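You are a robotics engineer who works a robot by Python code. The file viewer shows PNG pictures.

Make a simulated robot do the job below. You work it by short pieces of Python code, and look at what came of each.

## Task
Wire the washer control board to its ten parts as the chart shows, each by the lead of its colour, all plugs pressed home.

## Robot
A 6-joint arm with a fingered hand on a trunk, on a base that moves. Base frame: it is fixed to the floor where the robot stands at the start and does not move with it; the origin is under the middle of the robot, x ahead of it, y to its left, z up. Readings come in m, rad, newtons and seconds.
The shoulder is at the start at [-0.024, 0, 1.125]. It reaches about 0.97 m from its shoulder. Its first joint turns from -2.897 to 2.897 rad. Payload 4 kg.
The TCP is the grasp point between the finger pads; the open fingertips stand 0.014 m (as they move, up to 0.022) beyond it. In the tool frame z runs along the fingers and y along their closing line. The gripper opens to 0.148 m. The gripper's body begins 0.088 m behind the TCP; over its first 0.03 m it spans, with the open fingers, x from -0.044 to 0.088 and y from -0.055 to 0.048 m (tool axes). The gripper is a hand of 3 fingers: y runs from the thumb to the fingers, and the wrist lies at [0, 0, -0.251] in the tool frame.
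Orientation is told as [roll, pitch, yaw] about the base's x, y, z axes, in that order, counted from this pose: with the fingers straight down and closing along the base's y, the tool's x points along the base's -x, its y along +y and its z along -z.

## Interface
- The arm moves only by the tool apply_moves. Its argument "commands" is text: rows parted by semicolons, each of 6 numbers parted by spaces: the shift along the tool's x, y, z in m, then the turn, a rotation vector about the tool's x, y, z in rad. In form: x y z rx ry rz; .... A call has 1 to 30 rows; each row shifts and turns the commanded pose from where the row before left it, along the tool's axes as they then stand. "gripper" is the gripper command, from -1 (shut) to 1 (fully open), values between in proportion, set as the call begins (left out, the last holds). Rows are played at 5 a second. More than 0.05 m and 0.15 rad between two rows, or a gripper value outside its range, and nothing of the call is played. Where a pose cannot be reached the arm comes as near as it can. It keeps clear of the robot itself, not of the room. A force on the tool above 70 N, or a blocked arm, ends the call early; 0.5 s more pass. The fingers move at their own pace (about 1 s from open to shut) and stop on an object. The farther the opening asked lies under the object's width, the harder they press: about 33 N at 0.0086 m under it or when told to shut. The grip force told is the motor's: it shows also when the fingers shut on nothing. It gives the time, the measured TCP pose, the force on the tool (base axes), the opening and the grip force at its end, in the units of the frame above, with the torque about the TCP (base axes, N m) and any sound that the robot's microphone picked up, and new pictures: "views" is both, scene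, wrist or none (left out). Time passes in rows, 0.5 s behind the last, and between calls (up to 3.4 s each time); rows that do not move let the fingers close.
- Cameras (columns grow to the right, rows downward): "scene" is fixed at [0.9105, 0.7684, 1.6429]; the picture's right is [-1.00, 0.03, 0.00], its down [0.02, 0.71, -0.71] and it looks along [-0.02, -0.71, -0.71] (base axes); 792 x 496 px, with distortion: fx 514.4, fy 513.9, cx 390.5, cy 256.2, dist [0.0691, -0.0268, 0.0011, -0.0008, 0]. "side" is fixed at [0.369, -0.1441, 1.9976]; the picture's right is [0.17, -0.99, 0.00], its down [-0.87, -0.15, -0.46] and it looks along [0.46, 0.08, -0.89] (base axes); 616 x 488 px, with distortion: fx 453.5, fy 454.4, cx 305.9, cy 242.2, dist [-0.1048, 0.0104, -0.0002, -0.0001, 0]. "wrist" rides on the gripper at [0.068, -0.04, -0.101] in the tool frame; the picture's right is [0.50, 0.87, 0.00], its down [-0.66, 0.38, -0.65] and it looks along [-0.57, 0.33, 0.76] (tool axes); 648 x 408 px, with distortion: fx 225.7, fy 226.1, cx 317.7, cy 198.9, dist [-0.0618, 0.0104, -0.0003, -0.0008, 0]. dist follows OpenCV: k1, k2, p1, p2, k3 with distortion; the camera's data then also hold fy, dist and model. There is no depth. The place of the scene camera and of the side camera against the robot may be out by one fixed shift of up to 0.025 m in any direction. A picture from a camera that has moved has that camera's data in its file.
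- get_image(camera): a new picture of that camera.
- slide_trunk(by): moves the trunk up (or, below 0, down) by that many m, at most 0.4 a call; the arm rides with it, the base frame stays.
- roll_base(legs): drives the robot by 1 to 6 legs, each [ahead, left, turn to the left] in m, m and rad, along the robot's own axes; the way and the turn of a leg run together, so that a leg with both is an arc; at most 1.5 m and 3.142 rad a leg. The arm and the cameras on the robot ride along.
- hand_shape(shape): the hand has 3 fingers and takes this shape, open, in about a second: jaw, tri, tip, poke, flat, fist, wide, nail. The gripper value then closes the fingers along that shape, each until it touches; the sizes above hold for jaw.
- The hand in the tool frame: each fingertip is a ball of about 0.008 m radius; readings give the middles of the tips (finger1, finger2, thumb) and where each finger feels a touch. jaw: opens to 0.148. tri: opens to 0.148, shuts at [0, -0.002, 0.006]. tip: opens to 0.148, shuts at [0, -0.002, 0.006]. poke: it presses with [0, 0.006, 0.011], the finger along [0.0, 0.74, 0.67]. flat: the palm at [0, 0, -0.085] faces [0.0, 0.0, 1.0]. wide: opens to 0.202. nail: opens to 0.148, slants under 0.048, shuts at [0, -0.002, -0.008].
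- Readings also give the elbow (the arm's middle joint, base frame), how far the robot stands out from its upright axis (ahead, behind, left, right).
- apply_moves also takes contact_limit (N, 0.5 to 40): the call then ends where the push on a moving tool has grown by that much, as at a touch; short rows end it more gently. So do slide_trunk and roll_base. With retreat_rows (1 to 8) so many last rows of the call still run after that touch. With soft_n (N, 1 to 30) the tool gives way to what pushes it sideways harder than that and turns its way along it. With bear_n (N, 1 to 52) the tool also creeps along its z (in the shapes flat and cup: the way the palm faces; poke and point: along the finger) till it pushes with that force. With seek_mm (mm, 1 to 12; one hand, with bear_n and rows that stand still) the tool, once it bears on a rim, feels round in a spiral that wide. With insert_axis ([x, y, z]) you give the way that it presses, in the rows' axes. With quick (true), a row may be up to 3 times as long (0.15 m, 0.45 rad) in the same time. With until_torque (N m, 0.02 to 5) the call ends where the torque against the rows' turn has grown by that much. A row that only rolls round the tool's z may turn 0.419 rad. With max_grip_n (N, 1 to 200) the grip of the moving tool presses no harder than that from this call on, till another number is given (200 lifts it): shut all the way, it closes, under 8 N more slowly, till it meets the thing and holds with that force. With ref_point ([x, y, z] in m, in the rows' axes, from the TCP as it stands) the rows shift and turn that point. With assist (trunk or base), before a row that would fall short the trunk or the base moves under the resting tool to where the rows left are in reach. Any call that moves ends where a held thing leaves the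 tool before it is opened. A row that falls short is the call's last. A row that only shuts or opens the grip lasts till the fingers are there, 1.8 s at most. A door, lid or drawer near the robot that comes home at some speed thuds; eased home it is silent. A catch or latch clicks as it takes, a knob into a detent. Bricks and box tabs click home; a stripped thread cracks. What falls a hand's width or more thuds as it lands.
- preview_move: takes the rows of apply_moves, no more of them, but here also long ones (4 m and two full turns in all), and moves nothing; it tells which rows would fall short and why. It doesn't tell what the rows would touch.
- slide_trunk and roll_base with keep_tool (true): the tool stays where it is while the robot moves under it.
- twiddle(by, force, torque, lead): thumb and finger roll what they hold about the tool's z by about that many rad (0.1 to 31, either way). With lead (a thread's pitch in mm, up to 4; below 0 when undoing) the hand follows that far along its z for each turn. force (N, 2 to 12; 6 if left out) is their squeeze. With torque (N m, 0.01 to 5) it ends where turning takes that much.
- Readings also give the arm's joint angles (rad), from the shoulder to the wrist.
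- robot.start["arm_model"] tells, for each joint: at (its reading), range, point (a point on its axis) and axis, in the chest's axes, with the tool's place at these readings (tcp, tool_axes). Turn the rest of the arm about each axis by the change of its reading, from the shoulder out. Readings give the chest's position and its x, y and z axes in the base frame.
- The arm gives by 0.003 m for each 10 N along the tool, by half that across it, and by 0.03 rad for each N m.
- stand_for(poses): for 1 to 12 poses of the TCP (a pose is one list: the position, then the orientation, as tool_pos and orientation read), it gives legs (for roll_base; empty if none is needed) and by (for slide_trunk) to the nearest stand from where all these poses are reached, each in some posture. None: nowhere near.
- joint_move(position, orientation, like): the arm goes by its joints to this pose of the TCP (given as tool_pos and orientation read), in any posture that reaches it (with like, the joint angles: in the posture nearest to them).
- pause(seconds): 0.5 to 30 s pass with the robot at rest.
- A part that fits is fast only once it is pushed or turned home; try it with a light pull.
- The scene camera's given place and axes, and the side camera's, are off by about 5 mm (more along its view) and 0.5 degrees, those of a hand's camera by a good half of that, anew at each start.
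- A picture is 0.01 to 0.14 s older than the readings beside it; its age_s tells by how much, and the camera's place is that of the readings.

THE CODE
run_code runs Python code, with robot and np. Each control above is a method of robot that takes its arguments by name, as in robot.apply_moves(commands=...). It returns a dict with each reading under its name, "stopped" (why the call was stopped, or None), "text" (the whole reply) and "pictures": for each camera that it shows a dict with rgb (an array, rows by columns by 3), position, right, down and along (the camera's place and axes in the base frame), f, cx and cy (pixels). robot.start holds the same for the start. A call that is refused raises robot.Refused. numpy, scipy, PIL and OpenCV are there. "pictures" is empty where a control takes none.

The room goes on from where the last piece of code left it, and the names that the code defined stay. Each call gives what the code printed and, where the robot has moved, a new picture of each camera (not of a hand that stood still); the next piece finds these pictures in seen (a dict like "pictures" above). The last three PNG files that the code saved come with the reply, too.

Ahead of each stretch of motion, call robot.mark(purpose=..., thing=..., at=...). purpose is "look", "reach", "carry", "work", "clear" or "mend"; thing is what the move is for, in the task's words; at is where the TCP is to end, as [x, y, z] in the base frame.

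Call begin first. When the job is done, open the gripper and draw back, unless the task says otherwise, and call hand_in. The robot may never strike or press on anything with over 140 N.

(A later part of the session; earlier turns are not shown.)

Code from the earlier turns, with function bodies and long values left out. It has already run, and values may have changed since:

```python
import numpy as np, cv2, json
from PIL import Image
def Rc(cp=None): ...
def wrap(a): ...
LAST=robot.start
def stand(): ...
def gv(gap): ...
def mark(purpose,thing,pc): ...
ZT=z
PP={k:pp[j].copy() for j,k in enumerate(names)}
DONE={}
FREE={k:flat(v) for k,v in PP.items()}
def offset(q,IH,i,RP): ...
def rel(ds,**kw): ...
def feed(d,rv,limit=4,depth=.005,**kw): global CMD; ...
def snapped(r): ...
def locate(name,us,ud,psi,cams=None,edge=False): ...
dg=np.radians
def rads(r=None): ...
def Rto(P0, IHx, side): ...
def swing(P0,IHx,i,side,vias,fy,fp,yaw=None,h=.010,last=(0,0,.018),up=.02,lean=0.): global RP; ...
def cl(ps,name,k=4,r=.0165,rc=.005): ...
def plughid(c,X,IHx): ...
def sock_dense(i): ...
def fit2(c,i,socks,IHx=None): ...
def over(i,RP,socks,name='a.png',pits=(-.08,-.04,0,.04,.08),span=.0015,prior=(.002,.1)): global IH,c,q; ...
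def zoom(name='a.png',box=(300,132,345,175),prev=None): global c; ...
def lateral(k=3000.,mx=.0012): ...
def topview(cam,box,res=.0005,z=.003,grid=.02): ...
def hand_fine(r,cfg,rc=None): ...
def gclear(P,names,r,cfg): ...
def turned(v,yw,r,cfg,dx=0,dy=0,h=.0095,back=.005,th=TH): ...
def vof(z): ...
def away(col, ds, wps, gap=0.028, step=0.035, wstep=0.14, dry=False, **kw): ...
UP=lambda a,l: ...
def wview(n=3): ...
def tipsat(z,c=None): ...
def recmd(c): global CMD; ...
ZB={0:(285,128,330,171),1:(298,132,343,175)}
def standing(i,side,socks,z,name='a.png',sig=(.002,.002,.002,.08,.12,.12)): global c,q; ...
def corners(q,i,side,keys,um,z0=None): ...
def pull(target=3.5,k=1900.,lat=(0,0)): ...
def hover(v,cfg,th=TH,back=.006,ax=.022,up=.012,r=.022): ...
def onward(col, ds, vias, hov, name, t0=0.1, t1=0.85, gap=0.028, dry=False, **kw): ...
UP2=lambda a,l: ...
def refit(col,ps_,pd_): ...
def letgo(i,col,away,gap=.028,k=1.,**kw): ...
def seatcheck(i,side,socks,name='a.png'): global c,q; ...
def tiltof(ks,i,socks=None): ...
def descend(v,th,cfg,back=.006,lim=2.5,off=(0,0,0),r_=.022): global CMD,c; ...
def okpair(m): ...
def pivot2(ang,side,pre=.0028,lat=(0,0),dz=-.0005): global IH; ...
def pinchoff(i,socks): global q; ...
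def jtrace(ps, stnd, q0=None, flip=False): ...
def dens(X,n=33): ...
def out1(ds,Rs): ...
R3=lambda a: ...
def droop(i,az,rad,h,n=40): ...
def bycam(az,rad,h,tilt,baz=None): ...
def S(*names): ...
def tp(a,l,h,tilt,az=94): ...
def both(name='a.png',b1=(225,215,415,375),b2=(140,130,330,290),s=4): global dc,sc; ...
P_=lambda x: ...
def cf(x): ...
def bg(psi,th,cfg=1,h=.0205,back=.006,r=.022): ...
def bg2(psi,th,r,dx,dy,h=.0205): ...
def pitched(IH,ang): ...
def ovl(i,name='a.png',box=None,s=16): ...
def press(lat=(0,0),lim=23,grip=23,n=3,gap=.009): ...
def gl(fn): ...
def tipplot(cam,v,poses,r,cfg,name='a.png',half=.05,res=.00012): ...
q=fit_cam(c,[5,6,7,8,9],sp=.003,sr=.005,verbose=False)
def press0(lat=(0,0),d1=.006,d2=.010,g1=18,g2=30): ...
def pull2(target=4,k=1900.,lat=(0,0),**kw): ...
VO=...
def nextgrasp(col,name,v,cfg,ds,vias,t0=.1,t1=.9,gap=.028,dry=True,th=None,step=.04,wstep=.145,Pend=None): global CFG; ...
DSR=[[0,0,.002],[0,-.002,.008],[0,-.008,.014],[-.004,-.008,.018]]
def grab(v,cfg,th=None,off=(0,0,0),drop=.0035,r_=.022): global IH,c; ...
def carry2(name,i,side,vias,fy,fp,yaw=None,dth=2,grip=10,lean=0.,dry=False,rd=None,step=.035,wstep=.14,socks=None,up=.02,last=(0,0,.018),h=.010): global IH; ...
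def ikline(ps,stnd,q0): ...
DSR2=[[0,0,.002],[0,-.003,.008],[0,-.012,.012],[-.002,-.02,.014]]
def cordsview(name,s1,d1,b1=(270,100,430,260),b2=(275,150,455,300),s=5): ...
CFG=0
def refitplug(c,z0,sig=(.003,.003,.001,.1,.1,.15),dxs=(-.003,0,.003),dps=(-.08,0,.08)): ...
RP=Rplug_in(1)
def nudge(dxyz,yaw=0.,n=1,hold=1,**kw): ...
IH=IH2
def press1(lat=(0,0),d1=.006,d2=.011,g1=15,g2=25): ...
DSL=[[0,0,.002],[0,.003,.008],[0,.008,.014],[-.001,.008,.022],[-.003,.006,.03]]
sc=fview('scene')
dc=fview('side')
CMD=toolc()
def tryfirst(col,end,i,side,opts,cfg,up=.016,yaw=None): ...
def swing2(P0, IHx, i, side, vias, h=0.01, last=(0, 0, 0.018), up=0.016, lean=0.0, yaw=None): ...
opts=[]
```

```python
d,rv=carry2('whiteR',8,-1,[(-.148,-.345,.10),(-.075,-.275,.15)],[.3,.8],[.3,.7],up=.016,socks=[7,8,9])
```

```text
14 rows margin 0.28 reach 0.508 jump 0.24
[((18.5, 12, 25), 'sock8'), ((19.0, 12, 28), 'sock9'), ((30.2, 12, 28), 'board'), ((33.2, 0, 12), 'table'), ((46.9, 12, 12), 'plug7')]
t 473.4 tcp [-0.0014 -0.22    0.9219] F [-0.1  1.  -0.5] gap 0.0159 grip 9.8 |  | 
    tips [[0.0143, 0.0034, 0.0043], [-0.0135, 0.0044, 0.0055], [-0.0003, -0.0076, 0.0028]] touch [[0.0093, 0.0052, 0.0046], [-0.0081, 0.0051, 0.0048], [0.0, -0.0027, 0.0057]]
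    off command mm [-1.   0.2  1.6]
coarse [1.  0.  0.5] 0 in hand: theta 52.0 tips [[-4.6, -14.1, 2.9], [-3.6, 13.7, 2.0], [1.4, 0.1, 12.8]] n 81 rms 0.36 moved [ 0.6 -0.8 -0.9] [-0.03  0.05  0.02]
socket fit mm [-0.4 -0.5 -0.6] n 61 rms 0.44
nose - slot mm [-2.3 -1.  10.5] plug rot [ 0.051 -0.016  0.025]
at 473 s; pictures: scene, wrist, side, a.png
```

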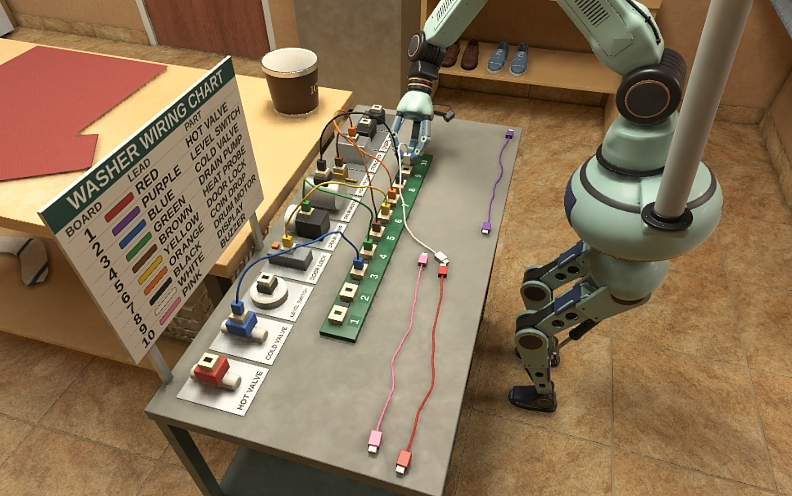

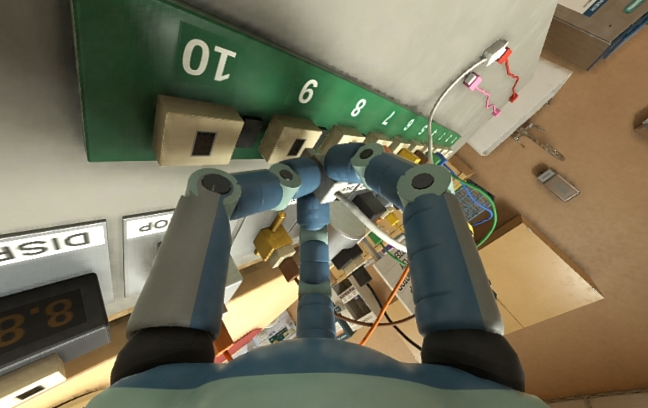

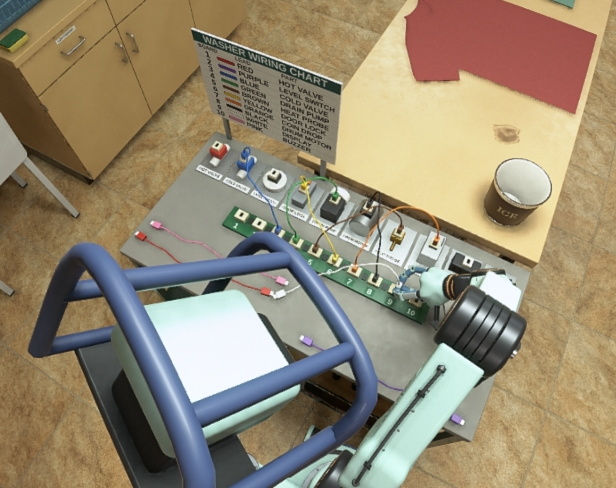

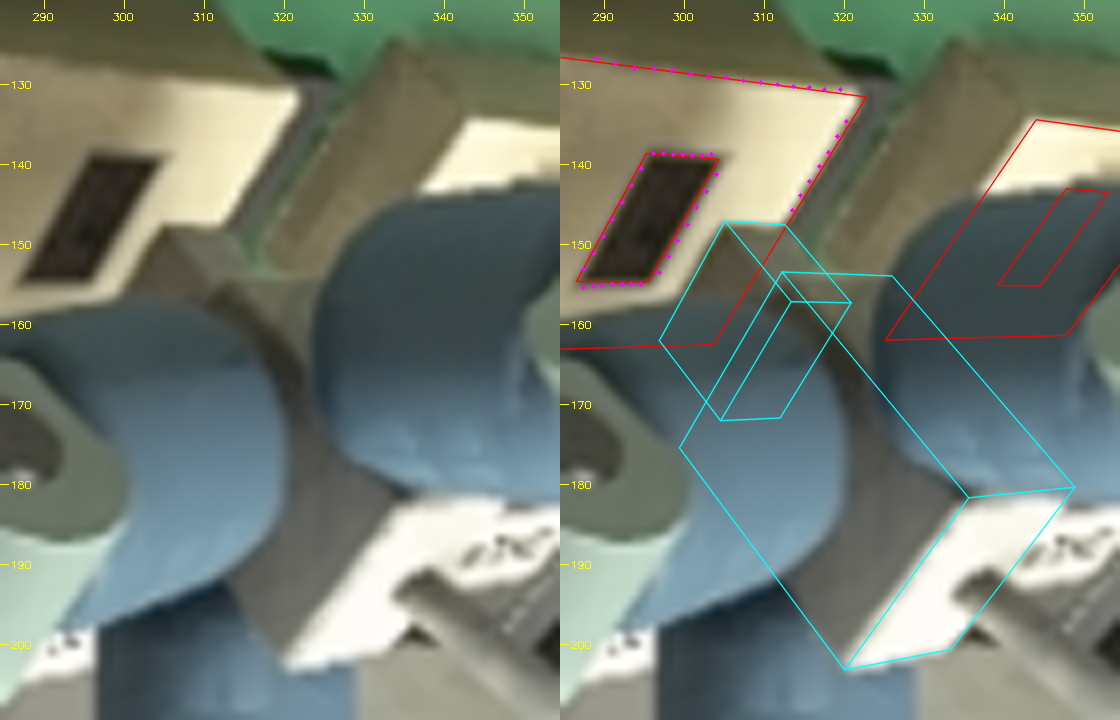

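```python
mark('work','white plug into socket 9',CMD[0]-[0,0,.018]);r=feed(d,rv*[.6,.3,.6],limit=4,depth=.006);zoom(box=ZB[CFG]);print(rads());m_=pinchoff(8,[7,8,9]);offset(q,IH,8,RP)
```

```text
t 475.3 tcp [ 0.0013 -0.2188  0.9107] F [-1.1 -0.8  1. ] gap 0.0156 grip 9.6 | stopped in row 7: the force on the tool changed by as much as was aske | 
    tips [[0.0144, 0.0053, 0.0055], [-0.0135, 0.0044, 0.0055], [-0.0003, -0.0076, 0.0028]] touch [[0.0088, 0.0057, 0.0049], [-0.0086, 0.0052, 0.0047], [-0.0001, -0.0019, 0.0067]]
    off command mm [0. 0. 0.]
r [15.3 14.2  7.6] touch [1, 1, 1]
socket fit mm [-0.2 -0.5 -0.5] n 39 rms 0.40
pinch - slot mm [ 0.1 -1.1 24.3] hand tilt 39.0
nose - slot mm [ 0.8  0.6 -0.8] plug rot [ 0.017 -0.02   0.018]
at 475 s; pictures: scene, wrist, side, a.png
```

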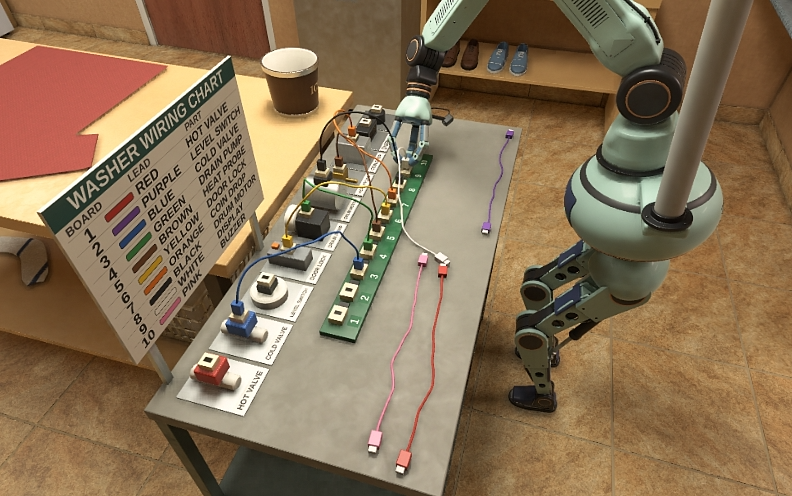

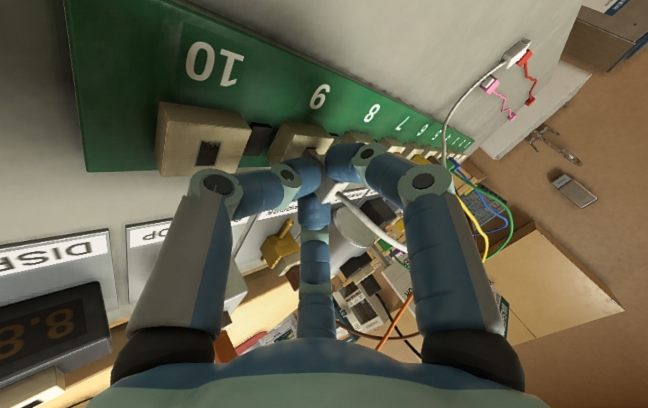

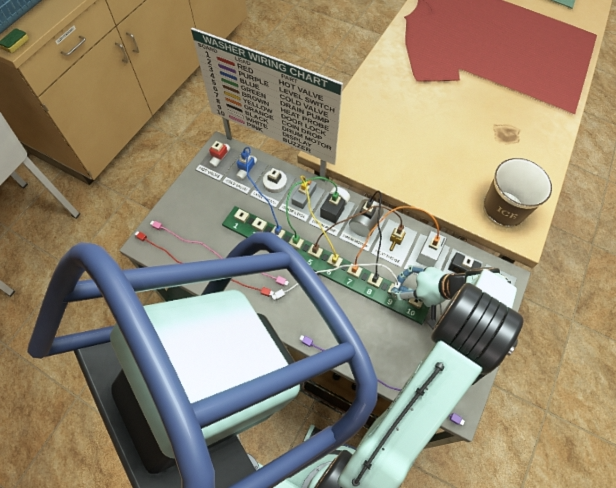

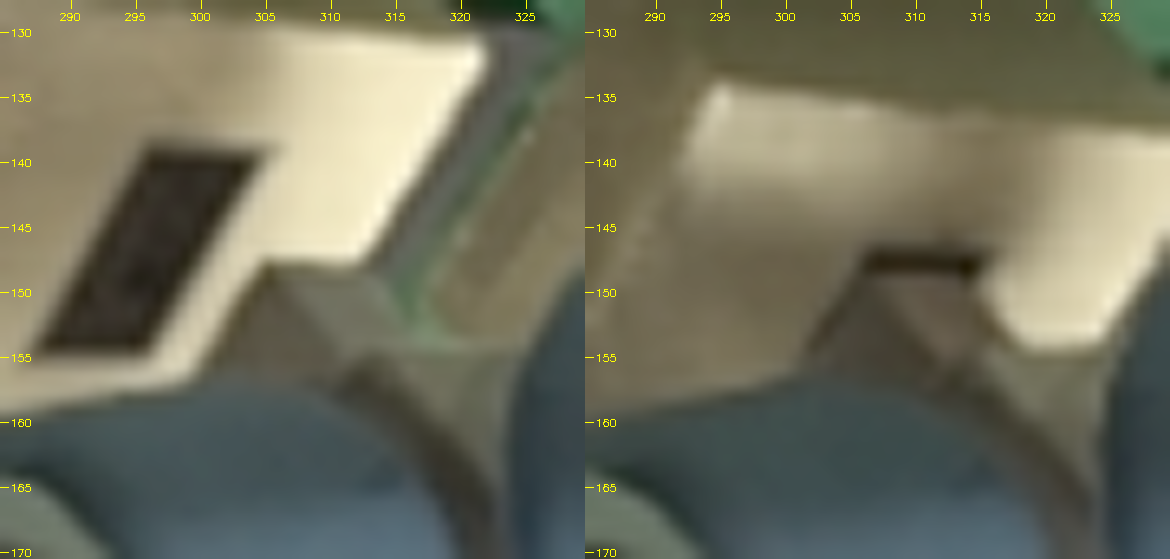

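```python
r=rel([[-.0003,0,.0008],[-.0006,0,0]]+[[0,0,-.0015]]*5,contact_limit=4.5);zoom(box=ZB[CFG]);print(rads());m_=pinchoff(8,[7,8,9]);offset(q,IH,8,RP)
```

```text
t 477.1 tcp [-0.0003 -0.2187  0.9074] F [0.4 0.1 0.9] gap 0.0162 grip 10.4 | stopped in row 7: the force on the tool changed by as much as was aske | 
    tips [[0.0144, 0.0043, 0.0051], [-0.0148, 0.0049, 0.0045], [-0.0003, -0.0076, 0.0028]] touch [[0.0081, 0.0042, 0.0053], [-0.0086, 0.0042, 0.0054], [-0.0003, -0.0018, 0.0055]]
    off command mm [0. 0. 0.]
r [15.  15.6  7.6] touch [1, 1, 1]
socket fit mm [-0.5 -0.4  0.4] n 25 rms 0.45
pinch - slot mm [-0.6 -1.7 22.6] hand tilt 39.2
nose - slot mm [-0.5  0.7 -2.9] plug rot [ 0.02  -0.02   0.014]
at 477 s; pictures: scene, wrist, side, a.png
```

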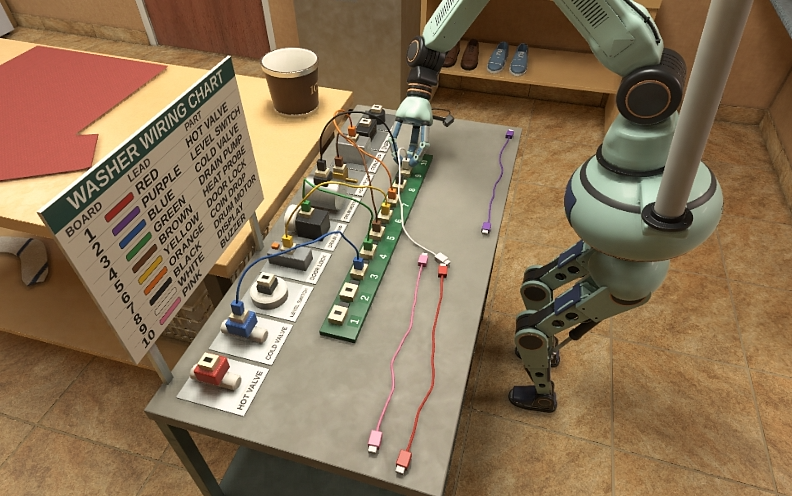

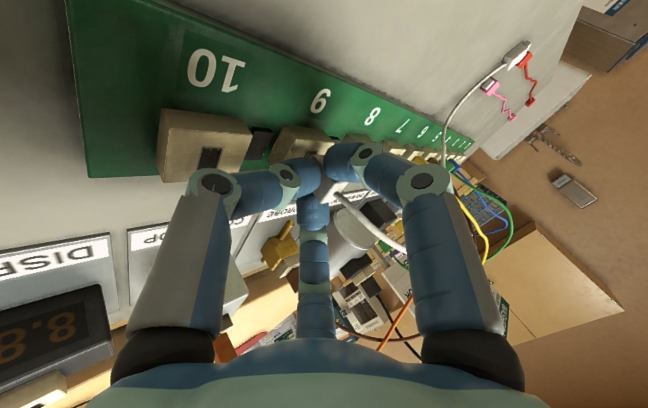

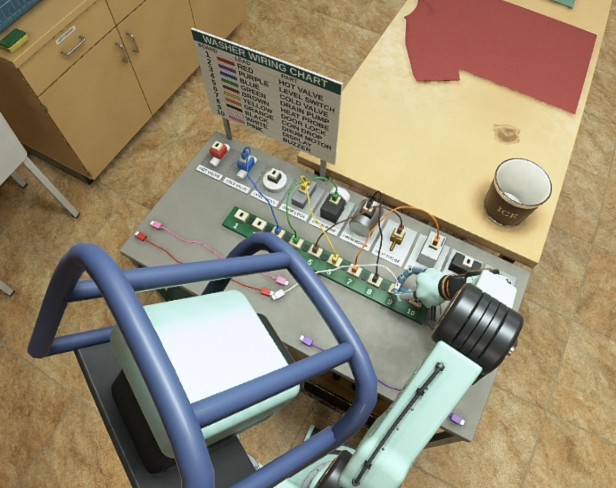

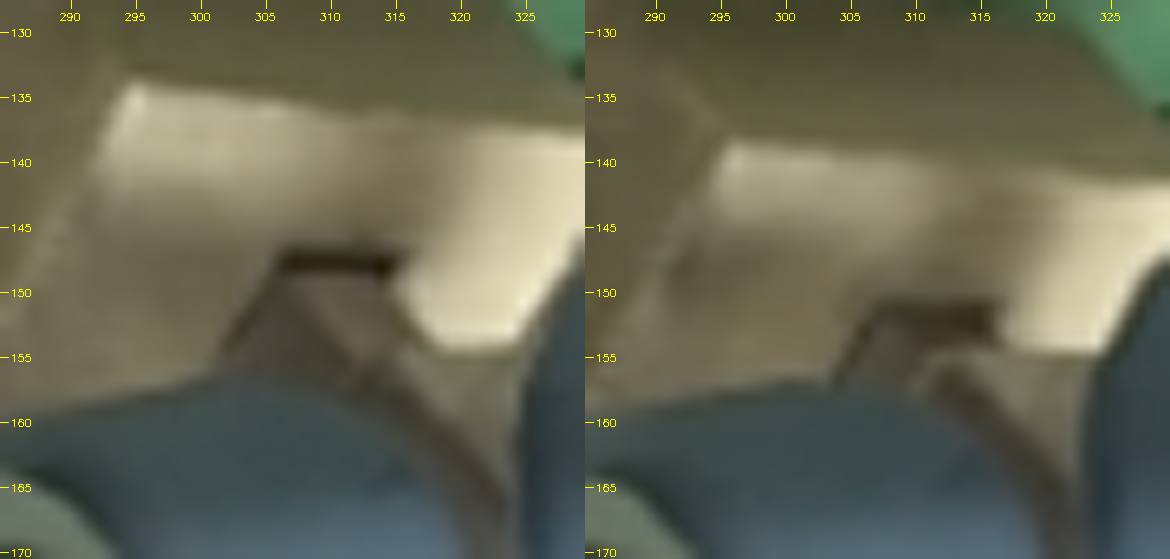

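```python
def presspull(i,socks,fn=None,lat=(0,0),g=17,**kw):
    r=(fn or press0)(lat=lat,**kw);ok=snapped(r)
    if ok:
        r=pull2(4,gripper=gv(.007),max_grip_n=g);F=(Rc().T@np.array(LAST.get('mean force',LAST['wrist_force'])))[2]
        if F>-2.2: r=rel([[0,0,min(.003,(F+3.5)/1900)],[0,0,0],[0,0,0]],contact_limit=6)
    zoom(box=ZB[CFG]);pinchoff(i,socks);return ok
ok=presspull(8,[7,8,9],d2=.009)
```

```text
t 477.8 tcp [ 0.0008 -0.2184  0.9061] F [-0.8 -1.7  8.3] gap 0.0161 grip 18.3 |  | 
    tips [[0.0134, 0.0038, 0.0045], [-0.014, 0.0041, 0.004], [0.0002, -0.0049, 0.0006]] touch [[0.0088, 0.0038, 0.0033], [-0.0094, 0.004, 0.0039], [-0.0001, -0.0036, 0.0064]]
    off command mm [1.1 0.3 4.7]
snap False r [13.9 14.6  4.9] touch [1, 1, 1]
t 478.9 tcp [ 0.0001 -0.2199  0.8991] F [-1.7 -5.8 12.4] gap 0.0161 grip 30.1 |  | snap
    tips [[0.0134, 0.0038, 0.0045], [-0.014, 0.0041, 0.004], [-0.0007, -0.0017, -0.001]] touch [[0.0088, 0.0039, 0.0046], [-0.009, 0.0041, 0.0043], [-0.0001, -0.0005, 0.006]]
    heard: snap
    off command mm [ 0.4 -1.2  6.7]
snap True r [13.9 14.6  1.8] touch [1, 1, 1]
t 480.4 tcp [ 0.0008 -0.2193  0.8999] F [ 0.2 -2.4 -2.5] gap 0.0154 grip 17.0 |  | 
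    tips [[0.0134, 0.0038, 0.0045], [-0.014, 0.0041, 0.004], [0.0007, -0.0044, 0.0004]] touch [[0.0086, 0.0038, 0.0041], [-0.0095, 0.0035, 0.0037], [0.0001, -0.0015, 0.0056]]
    off command mm [ 1.  -0.6 -1.1]
r [13.9 14.6  4.5] touch [1, 1, 1]
socket fit mm [-0.7  0.5  0.5] n 5 rms 0.27
pinch - slot mm [-0.1 -2.7 15.9] hand tilt 39.1
at 480 s; pictures: scene, wrist, side, a.png
```

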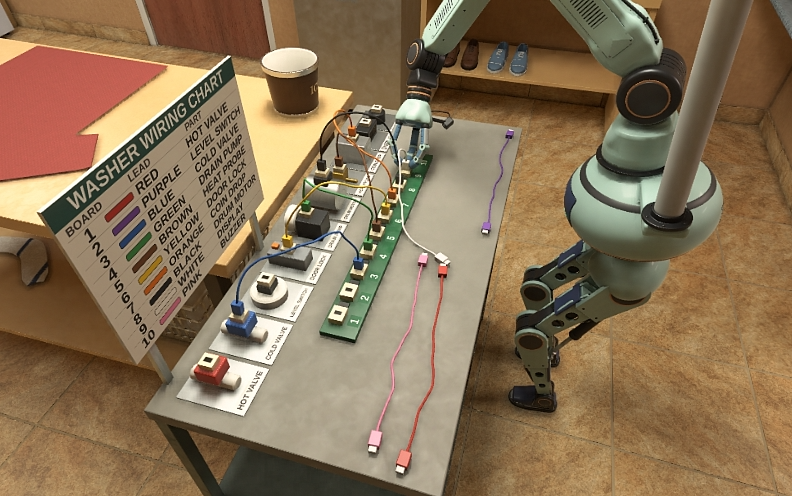

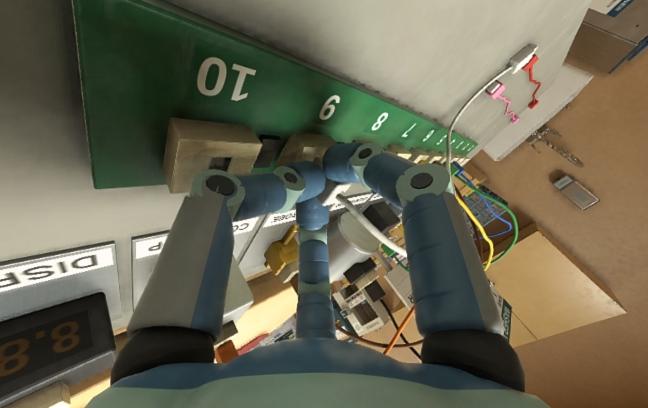

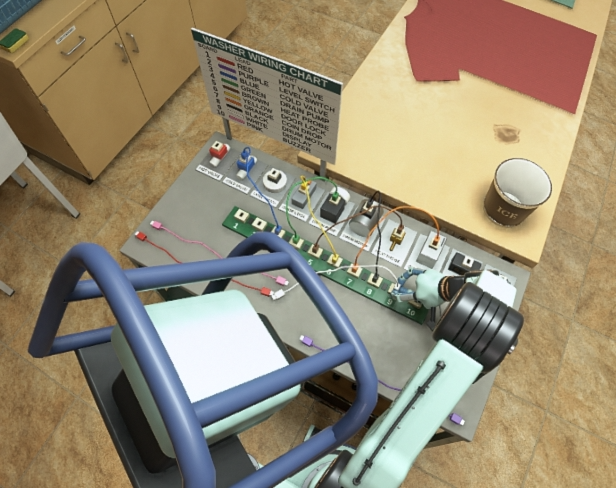

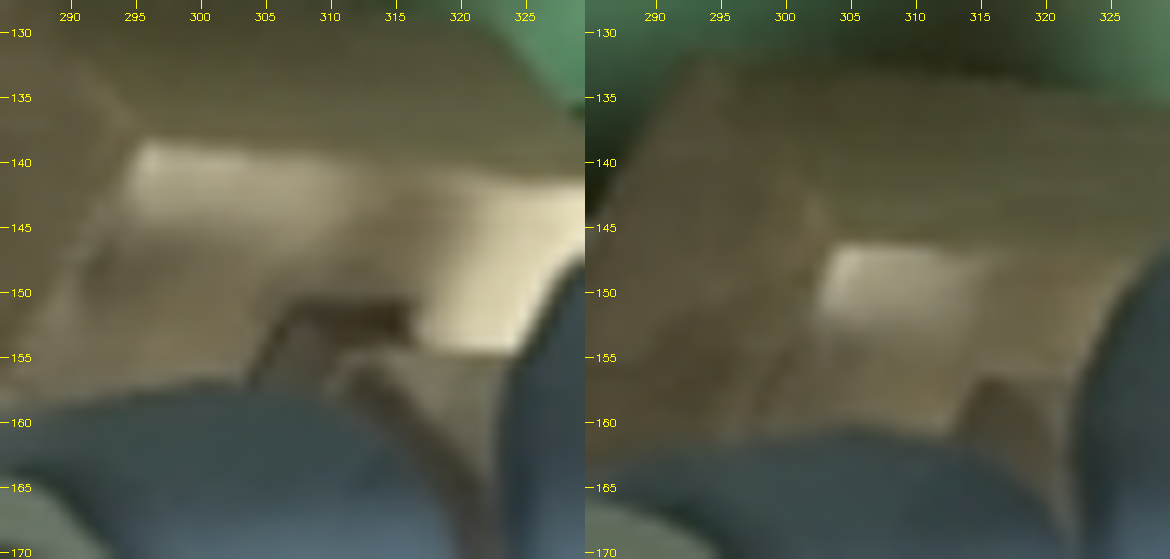

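```python
DONE[8]='white'
print(DONE)
S('nextgrasp sight grab carry2 feed presspull both locate'.split()) if True else None
```

```text
{4: 'brown', 16: 'brown', 3: 'green', 14: 'green', 11: 'blue', 5: 'yellow', 13: 'yellow', 2: 'blue', 6: 'orange', 17: 'orange', 7: 'black', 15: 'black', 8: 'white'}
ERR ['nextgrasp', 'sight', 'grab', 'carry2', 'feed', 'presspull', 'both', 'locate'] unhashable type: 'list'
at 480 s; pictures: none, as the robot has not moved
```

```python
S('nextgrasp sight grab carry2 feed presspull both locate')
```

```text
nextgrasp sight grab carry2 feed presspull both locate ERR 'nextgrasp sight grab carry2 feed presspull both locate' None
at 480 s; pictures: none, as the robot has not moved
```

```python
S('nextgrasp','sight','grab','carry2','feed','presspull','both','locate')
```

```text
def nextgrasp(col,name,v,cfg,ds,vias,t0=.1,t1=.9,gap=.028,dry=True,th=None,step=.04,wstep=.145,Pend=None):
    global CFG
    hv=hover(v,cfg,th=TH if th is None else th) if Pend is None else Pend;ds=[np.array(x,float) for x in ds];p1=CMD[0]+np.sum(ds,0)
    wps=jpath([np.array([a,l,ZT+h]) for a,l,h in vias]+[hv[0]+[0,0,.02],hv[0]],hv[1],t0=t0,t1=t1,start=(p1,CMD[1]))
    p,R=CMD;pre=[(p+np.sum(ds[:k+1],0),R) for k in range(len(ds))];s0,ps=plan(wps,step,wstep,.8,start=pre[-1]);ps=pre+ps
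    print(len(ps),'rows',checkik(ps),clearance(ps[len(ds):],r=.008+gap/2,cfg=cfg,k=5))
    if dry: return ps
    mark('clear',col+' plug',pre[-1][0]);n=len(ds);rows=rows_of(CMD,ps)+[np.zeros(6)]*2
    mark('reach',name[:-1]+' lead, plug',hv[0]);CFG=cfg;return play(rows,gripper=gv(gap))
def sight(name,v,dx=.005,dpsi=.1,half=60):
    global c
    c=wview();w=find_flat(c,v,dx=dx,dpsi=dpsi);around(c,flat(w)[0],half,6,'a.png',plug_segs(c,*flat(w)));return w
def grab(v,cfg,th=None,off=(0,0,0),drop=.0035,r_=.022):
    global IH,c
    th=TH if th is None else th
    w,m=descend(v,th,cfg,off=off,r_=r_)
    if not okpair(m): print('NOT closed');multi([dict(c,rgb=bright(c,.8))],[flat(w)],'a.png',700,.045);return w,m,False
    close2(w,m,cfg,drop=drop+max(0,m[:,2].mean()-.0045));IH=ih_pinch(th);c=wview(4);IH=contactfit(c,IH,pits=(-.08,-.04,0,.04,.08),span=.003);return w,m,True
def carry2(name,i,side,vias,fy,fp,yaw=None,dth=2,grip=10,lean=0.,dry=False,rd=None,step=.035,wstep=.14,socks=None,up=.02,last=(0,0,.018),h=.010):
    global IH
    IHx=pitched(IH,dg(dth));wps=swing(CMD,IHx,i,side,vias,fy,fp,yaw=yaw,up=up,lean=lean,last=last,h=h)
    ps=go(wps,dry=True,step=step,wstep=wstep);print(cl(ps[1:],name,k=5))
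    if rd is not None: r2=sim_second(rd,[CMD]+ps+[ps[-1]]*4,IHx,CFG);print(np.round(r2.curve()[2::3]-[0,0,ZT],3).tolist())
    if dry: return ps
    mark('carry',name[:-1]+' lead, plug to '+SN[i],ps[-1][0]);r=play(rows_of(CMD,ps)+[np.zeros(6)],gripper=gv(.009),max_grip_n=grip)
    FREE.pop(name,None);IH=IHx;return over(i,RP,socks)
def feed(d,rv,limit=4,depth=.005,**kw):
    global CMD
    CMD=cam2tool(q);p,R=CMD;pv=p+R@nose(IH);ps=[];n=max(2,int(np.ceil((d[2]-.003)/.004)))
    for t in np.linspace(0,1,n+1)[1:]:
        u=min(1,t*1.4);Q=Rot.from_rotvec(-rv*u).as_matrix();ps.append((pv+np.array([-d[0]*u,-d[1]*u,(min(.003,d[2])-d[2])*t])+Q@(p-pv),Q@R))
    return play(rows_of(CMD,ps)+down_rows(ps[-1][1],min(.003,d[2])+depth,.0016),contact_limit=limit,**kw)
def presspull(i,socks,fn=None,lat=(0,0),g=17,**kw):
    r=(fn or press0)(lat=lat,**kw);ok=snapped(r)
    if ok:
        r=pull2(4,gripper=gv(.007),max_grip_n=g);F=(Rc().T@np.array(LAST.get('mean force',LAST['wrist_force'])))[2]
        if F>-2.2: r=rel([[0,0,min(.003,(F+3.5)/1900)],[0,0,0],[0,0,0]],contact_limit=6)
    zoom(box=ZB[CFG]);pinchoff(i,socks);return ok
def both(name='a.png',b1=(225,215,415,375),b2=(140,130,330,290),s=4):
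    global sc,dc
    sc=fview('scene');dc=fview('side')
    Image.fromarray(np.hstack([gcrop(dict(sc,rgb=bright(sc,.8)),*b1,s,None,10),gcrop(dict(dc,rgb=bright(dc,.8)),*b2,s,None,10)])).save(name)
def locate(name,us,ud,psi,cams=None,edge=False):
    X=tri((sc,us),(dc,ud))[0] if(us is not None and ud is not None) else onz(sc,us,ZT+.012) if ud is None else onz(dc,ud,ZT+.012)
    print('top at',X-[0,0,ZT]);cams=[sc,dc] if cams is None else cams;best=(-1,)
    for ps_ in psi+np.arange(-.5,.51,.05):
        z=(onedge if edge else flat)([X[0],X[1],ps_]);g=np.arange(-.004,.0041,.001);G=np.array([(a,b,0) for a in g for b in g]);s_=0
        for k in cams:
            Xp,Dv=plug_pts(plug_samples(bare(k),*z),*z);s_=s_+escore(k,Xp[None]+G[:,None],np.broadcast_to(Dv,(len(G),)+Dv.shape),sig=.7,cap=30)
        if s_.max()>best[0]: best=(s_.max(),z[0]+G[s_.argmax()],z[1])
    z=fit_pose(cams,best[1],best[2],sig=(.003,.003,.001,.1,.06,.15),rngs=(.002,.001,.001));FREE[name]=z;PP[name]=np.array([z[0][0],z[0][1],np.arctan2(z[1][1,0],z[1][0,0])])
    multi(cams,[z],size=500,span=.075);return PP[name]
at 480 s; pictures: none, as the robot has not moved
```

```python
both('a.png',b1=(350,190,520,330),b2=(200,210,370,350),s=5)
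Image.fromarray(sc['rgb']).resize((1584,992),Image.LANCZOS).save('b.png')
Image.fromarray(dc['rgb']).resize((1232,976),Image.LANCZOS).save('c.png')
print(CMD, stand(), VO, DSR, DSR2, DSL)
print({k:np.round(v,3) for k,v in PP.items()})
print(FREE.keys())
```

```text
(array([-0.0003, -0.2187,  0.901 ]), array([[-1.    ,  0.007 ,  0.0005],
       [ 0.0057,  0.775 ,  0.6319],
       [ 0.004 ,  0.6319, -0.775 ]])) [-0.4736 -0.3     0.0043] {'vias': [(-0.185, 0.13, 0.075), (-0.205, -0.02, 0.115), (-0.165, -0.18, 0.13), (-0.05, -0.275, 0.14), (0.09, -0.275, 0.15)], 'fy': [0.1, 0.32, 0.6, 0.85, 0.97], 'fp': [0.3, 0.5, 0.55, 0.7, 0.92]} [[0, 0, 0.002], [0, -0.002, 0.008], [0, -0.008, 0.014], [-0.004, -0.008, 0.018]] [[0, 0, 0.002], [0, -0.003, 0.008], [0, -0.012, 0.012], [-0.002, -0.02, 0.014]] [[0, 0, 0.002], [0, 0.003, 0.008], [0, 0.008, 0.014], [-0.001, 0.008, 0.022], [-0.003, 0.006, 0.03]]
{'brownL': array([-0.069,  0.459,  1.545]), 'pinkL': array([-0.139,  0.476,  1.67 ]), 'redL': array([-0.192,  0.494,  1.506]), 'yellowL': array([-0.245,  0.19 ,  2.749]), 'orangeL': array([-0.162,  0.212,  2.054]), 'brownR': array([-0.081,  0.055, -1.591]), 'pinkR': array([-0.116,  0.073, -1.476]), 'redR': array([-0.163,  0.093, -1.392]), 'yellowR': array([-0.228,  0.044, -1.561]), 'whiteL': array([-0.143,  0.045,  1.667]), 'greenL': array([-0.108, -0.017,  1.514]), 'blueL': array([-0.097,  0.308,  2.529]), 'blackL': array([-0.191,  0.136,  2.129]), 'purpleL': array([-0.227, -0.068,  1.569]), 'orangeR': array([-0.163, -0.167, -1.552]), 'whiteR': array([-0.154, -0.358, -1.683]), 'greenR': array([-0.109, -0.239, -1.93 ]), 'blueR': array([-0.116, -0.188, -1.855]), 'blackR': array([-0.186, -0.419, -1.519]), 'purpleR': array([-0.226, -0.472, -1.594])}
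dict_keys(['pinkL', 'redL', 'pinkR', 'redR', 'whiteL', 'purpleL', 'purpleR'])
at 480 s; pictures: a.png, b.png, c.png
```

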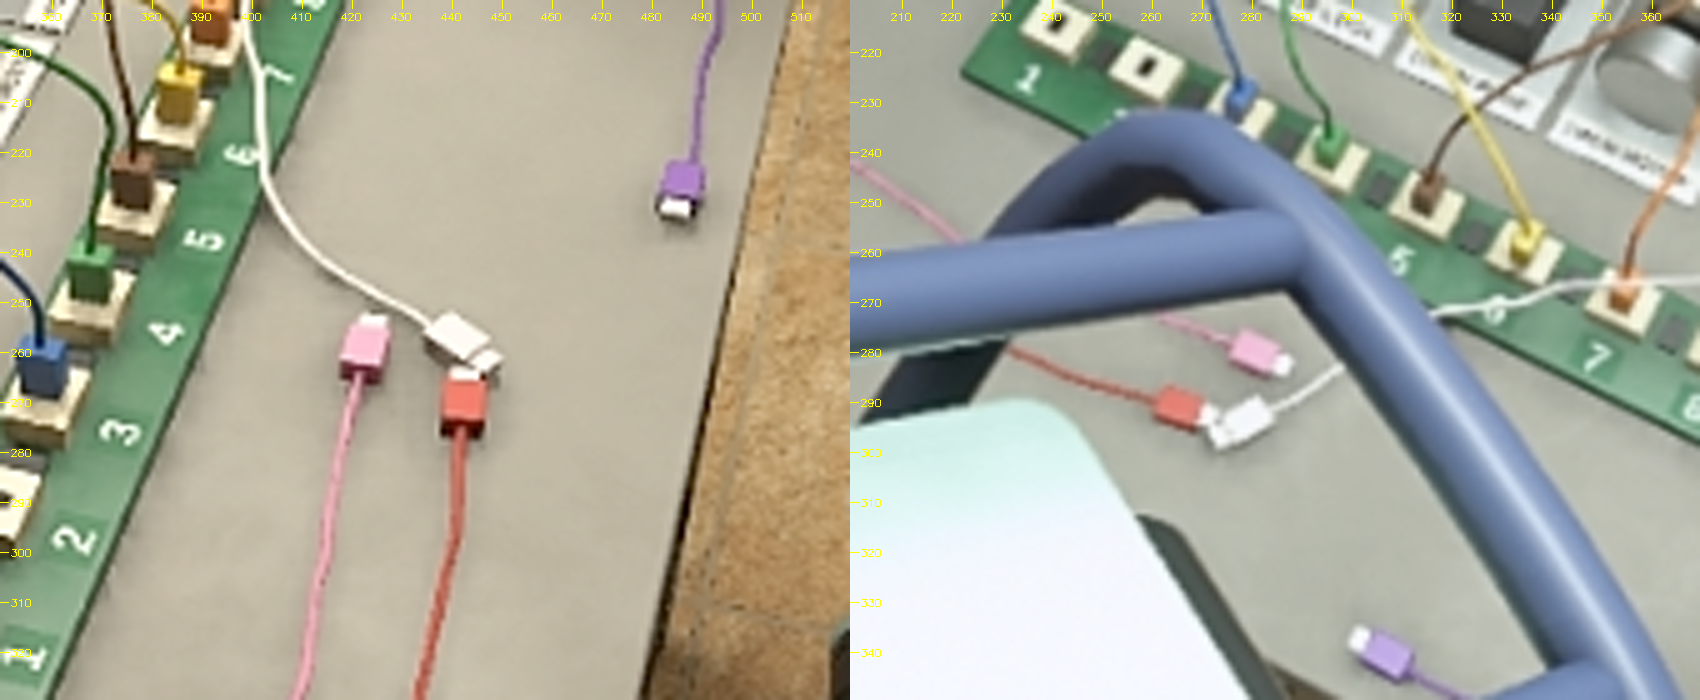

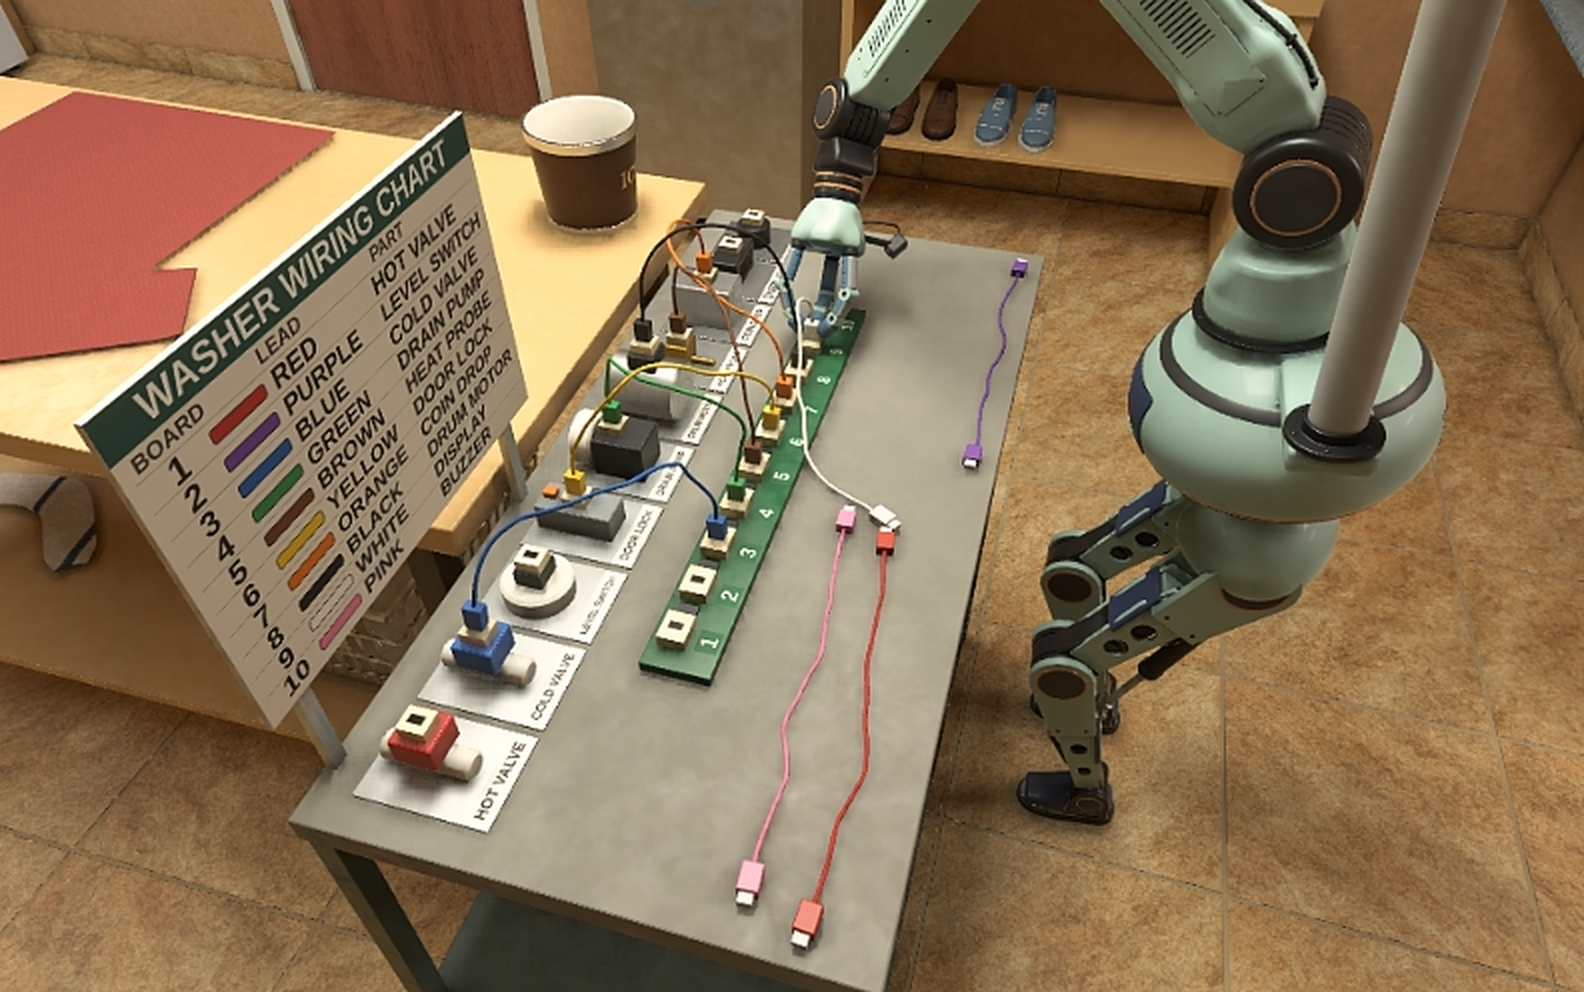

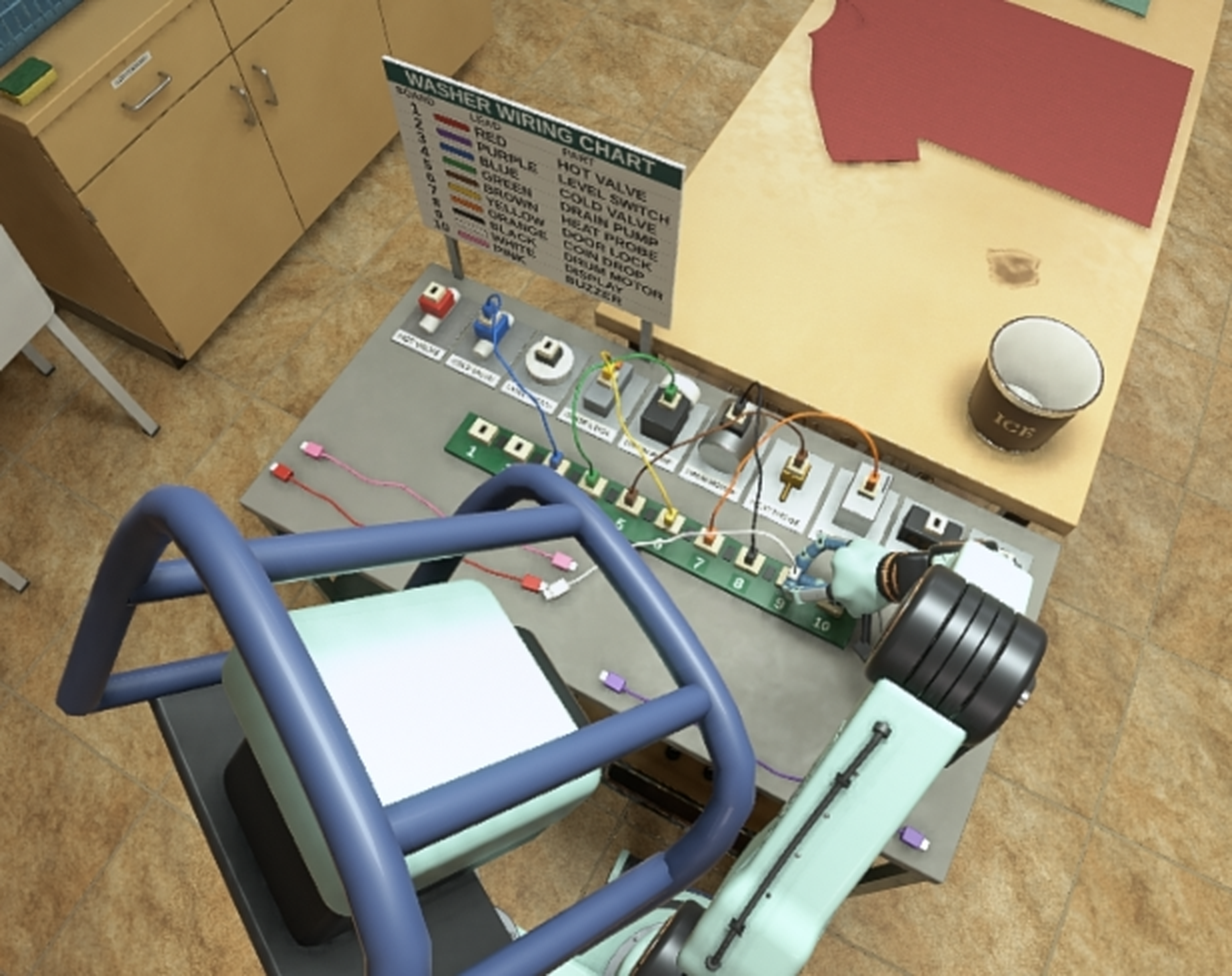

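```python
print(locate('redR',(442.5,268.5),(265.5,291),dg(-85)))
print(locate('pinkR',(423,257.5),(280.3,280),dg(-85)))
v=locate('whiteL',(441.5,256.5),(279.3,293.2),dg(142));print(v,np.degrees(v[2]),FREE['whiteL'][0]-[0,0,ZT],FREE['whiteL'][1].round(2))
S('hover','turned','tipplot','gclear','cl','clearance','checkik','descend','close2','swing','rod_free','sim_second','trial','jpath','okpair')
```

```text
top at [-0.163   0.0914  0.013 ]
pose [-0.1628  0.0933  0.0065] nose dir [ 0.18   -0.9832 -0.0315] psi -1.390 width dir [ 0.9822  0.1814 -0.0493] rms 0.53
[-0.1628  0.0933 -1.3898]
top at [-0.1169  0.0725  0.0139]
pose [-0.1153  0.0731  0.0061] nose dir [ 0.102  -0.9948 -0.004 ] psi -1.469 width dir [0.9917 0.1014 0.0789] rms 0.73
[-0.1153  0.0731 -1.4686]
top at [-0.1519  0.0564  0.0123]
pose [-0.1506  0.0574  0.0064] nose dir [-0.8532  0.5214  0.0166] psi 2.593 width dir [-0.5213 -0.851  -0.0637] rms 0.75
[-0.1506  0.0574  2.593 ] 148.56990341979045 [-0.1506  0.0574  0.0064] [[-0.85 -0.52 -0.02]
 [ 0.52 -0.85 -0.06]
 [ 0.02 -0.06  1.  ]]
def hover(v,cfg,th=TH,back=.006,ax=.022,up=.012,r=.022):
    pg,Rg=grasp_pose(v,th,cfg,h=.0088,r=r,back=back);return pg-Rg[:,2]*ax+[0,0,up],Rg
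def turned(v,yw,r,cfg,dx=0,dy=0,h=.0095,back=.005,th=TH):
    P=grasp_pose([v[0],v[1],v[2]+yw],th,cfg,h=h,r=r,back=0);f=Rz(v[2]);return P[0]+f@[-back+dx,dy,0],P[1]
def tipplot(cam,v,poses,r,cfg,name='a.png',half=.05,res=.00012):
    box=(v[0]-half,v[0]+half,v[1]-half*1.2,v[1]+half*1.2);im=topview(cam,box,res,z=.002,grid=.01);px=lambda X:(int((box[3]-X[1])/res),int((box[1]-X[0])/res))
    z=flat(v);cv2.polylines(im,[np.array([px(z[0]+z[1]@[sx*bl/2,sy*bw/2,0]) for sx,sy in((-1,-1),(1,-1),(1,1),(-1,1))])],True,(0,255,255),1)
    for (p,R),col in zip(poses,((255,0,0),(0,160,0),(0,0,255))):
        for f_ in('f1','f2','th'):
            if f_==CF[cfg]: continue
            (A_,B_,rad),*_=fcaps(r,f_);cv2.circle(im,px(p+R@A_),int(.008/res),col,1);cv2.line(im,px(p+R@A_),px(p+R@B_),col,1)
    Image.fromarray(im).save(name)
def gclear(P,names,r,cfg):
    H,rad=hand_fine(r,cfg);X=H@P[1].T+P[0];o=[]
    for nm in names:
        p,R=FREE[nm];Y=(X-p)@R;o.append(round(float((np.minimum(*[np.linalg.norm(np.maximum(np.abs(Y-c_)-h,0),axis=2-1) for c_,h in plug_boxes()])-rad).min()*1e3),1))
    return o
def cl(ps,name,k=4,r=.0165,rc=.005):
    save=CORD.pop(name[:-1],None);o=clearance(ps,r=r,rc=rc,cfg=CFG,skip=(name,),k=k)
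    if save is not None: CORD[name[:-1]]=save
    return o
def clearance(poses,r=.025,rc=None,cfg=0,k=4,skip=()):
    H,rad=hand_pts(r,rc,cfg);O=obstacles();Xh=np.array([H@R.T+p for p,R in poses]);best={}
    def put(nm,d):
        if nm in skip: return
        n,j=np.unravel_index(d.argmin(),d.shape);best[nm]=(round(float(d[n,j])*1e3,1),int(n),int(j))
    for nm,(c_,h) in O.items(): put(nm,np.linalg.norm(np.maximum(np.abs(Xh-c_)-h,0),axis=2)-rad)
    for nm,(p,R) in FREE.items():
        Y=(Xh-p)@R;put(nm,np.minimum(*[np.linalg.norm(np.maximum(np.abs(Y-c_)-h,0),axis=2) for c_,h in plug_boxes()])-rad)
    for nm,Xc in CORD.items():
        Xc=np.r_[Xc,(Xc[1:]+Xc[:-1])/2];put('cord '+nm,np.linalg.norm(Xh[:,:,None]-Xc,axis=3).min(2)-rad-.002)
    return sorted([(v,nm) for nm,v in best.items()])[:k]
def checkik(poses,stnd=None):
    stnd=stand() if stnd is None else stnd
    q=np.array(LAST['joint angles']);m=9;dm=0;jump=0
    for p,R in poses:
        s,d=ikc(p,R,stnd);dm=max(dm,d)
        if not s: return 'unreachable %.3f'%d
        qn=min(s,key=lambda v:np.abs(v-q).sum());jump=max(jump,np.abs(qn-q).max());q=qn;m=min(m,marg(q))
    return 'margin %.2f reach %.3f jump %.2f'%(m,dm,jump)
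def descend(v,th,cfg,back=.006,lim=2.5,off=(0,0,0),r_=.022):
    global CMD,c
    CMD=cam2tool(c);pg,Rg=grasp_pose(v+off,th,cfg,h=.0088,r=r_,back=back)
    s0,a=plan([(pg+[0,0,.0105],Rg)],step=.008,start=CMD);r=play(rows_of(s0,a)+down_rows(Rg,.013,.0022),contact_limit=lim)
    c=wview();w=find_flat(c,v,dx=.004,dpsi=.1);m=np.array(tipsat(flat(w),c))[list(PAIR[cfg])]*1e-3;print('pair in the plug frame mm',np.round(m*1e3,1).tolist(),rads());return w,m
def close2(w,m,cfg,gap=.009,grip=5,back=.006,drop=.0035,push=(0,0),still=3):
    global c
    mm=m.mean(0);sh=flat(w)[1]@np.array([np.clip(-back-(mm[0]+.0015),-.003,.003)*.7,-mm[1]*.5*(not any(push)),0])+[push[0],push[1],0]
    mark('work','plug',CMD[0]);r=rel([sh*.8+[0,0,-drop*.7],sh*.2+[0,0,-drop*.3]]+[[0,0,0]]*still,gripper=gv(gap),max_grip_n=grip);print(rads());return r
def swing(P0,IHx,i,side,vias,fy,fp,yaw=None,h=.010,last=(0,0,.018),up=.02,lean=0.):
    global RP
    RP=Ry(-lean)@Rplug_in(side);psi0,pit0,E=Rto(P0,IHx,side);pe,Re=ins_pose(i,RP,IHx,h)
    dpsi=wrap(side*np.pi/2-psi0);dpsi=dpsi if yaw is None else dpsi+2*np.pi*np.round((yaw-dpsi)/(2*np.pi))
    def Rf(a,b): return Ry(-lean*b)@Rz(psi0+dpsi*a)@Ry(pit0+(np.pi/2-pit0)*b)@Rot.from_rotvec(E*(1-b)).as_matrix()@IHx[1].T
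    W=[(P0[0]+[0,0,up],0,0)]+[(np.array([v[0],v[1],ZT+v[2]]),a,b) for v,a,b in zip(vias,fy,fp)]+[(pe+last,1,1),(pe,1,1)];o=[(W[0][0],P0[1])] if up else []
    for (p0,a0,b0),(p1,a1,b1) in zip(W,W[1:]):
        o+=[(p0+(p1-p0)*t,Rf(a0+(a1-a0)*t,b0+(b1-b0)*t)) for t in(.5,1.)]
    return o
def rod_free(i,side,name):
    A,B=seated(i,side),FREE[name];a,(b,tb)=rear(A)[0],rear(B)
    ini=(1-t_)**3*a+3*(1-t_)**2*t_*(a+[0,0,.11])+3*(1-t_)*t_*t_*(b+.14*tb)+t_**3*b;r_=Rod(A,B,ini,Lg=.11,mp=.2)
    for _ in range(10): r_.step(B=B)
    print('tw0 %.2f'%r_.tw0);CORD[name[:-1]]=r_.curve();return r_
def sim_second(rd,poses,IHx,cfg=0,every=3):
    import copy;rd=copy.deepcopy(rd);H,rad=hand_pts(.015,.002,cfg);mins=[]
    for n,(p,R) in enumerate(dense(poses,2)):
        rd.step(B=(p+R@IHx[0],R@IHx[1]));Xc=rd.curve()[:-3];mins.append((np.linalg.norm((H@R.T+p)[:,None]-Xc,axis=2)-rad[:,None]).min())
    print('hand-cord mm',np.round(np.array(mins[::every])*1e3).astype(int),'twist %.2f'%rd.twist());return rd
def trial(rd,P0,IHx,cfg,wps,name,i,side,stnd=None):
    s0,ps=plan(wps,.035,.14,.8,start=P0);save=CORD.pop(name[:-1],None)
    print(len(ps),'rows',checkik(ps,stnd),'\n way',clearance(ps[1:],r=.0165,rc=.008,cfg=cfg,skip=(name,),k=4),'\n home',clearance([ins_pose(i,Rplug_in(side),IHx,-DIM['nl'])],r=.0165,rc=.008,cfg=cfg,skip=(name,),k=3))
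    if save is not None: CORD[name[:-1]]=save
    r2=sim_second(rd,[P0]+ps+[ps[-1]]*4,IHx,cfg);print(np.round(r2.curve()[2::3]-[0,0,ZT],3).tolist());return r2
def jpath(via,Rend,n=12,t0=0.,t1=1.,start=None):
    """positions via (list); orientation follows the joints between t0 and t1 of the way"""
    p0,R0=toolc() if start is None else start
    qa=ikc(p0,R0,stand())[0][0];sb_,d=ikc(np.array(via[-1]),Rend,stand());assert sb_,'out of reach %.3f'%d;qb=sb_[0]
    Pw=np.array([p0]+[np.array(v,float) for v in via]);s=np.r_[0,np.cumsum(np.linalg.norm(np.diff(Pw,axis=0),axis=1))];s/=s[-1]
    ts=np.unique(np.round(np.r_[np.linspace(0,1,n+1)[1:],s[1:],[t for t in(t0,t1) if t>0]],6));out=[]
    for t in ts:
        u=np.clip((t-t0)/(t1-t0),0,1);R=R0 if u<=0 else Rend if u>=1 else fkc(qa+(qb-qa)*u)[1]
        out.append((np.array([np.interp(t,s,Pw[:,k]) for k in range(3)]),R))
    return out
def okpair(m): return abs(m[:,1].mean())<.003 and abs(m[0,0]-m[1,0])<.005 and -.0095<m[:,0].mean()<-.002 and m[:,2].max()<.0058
at 480 s; pictures: a.png
```

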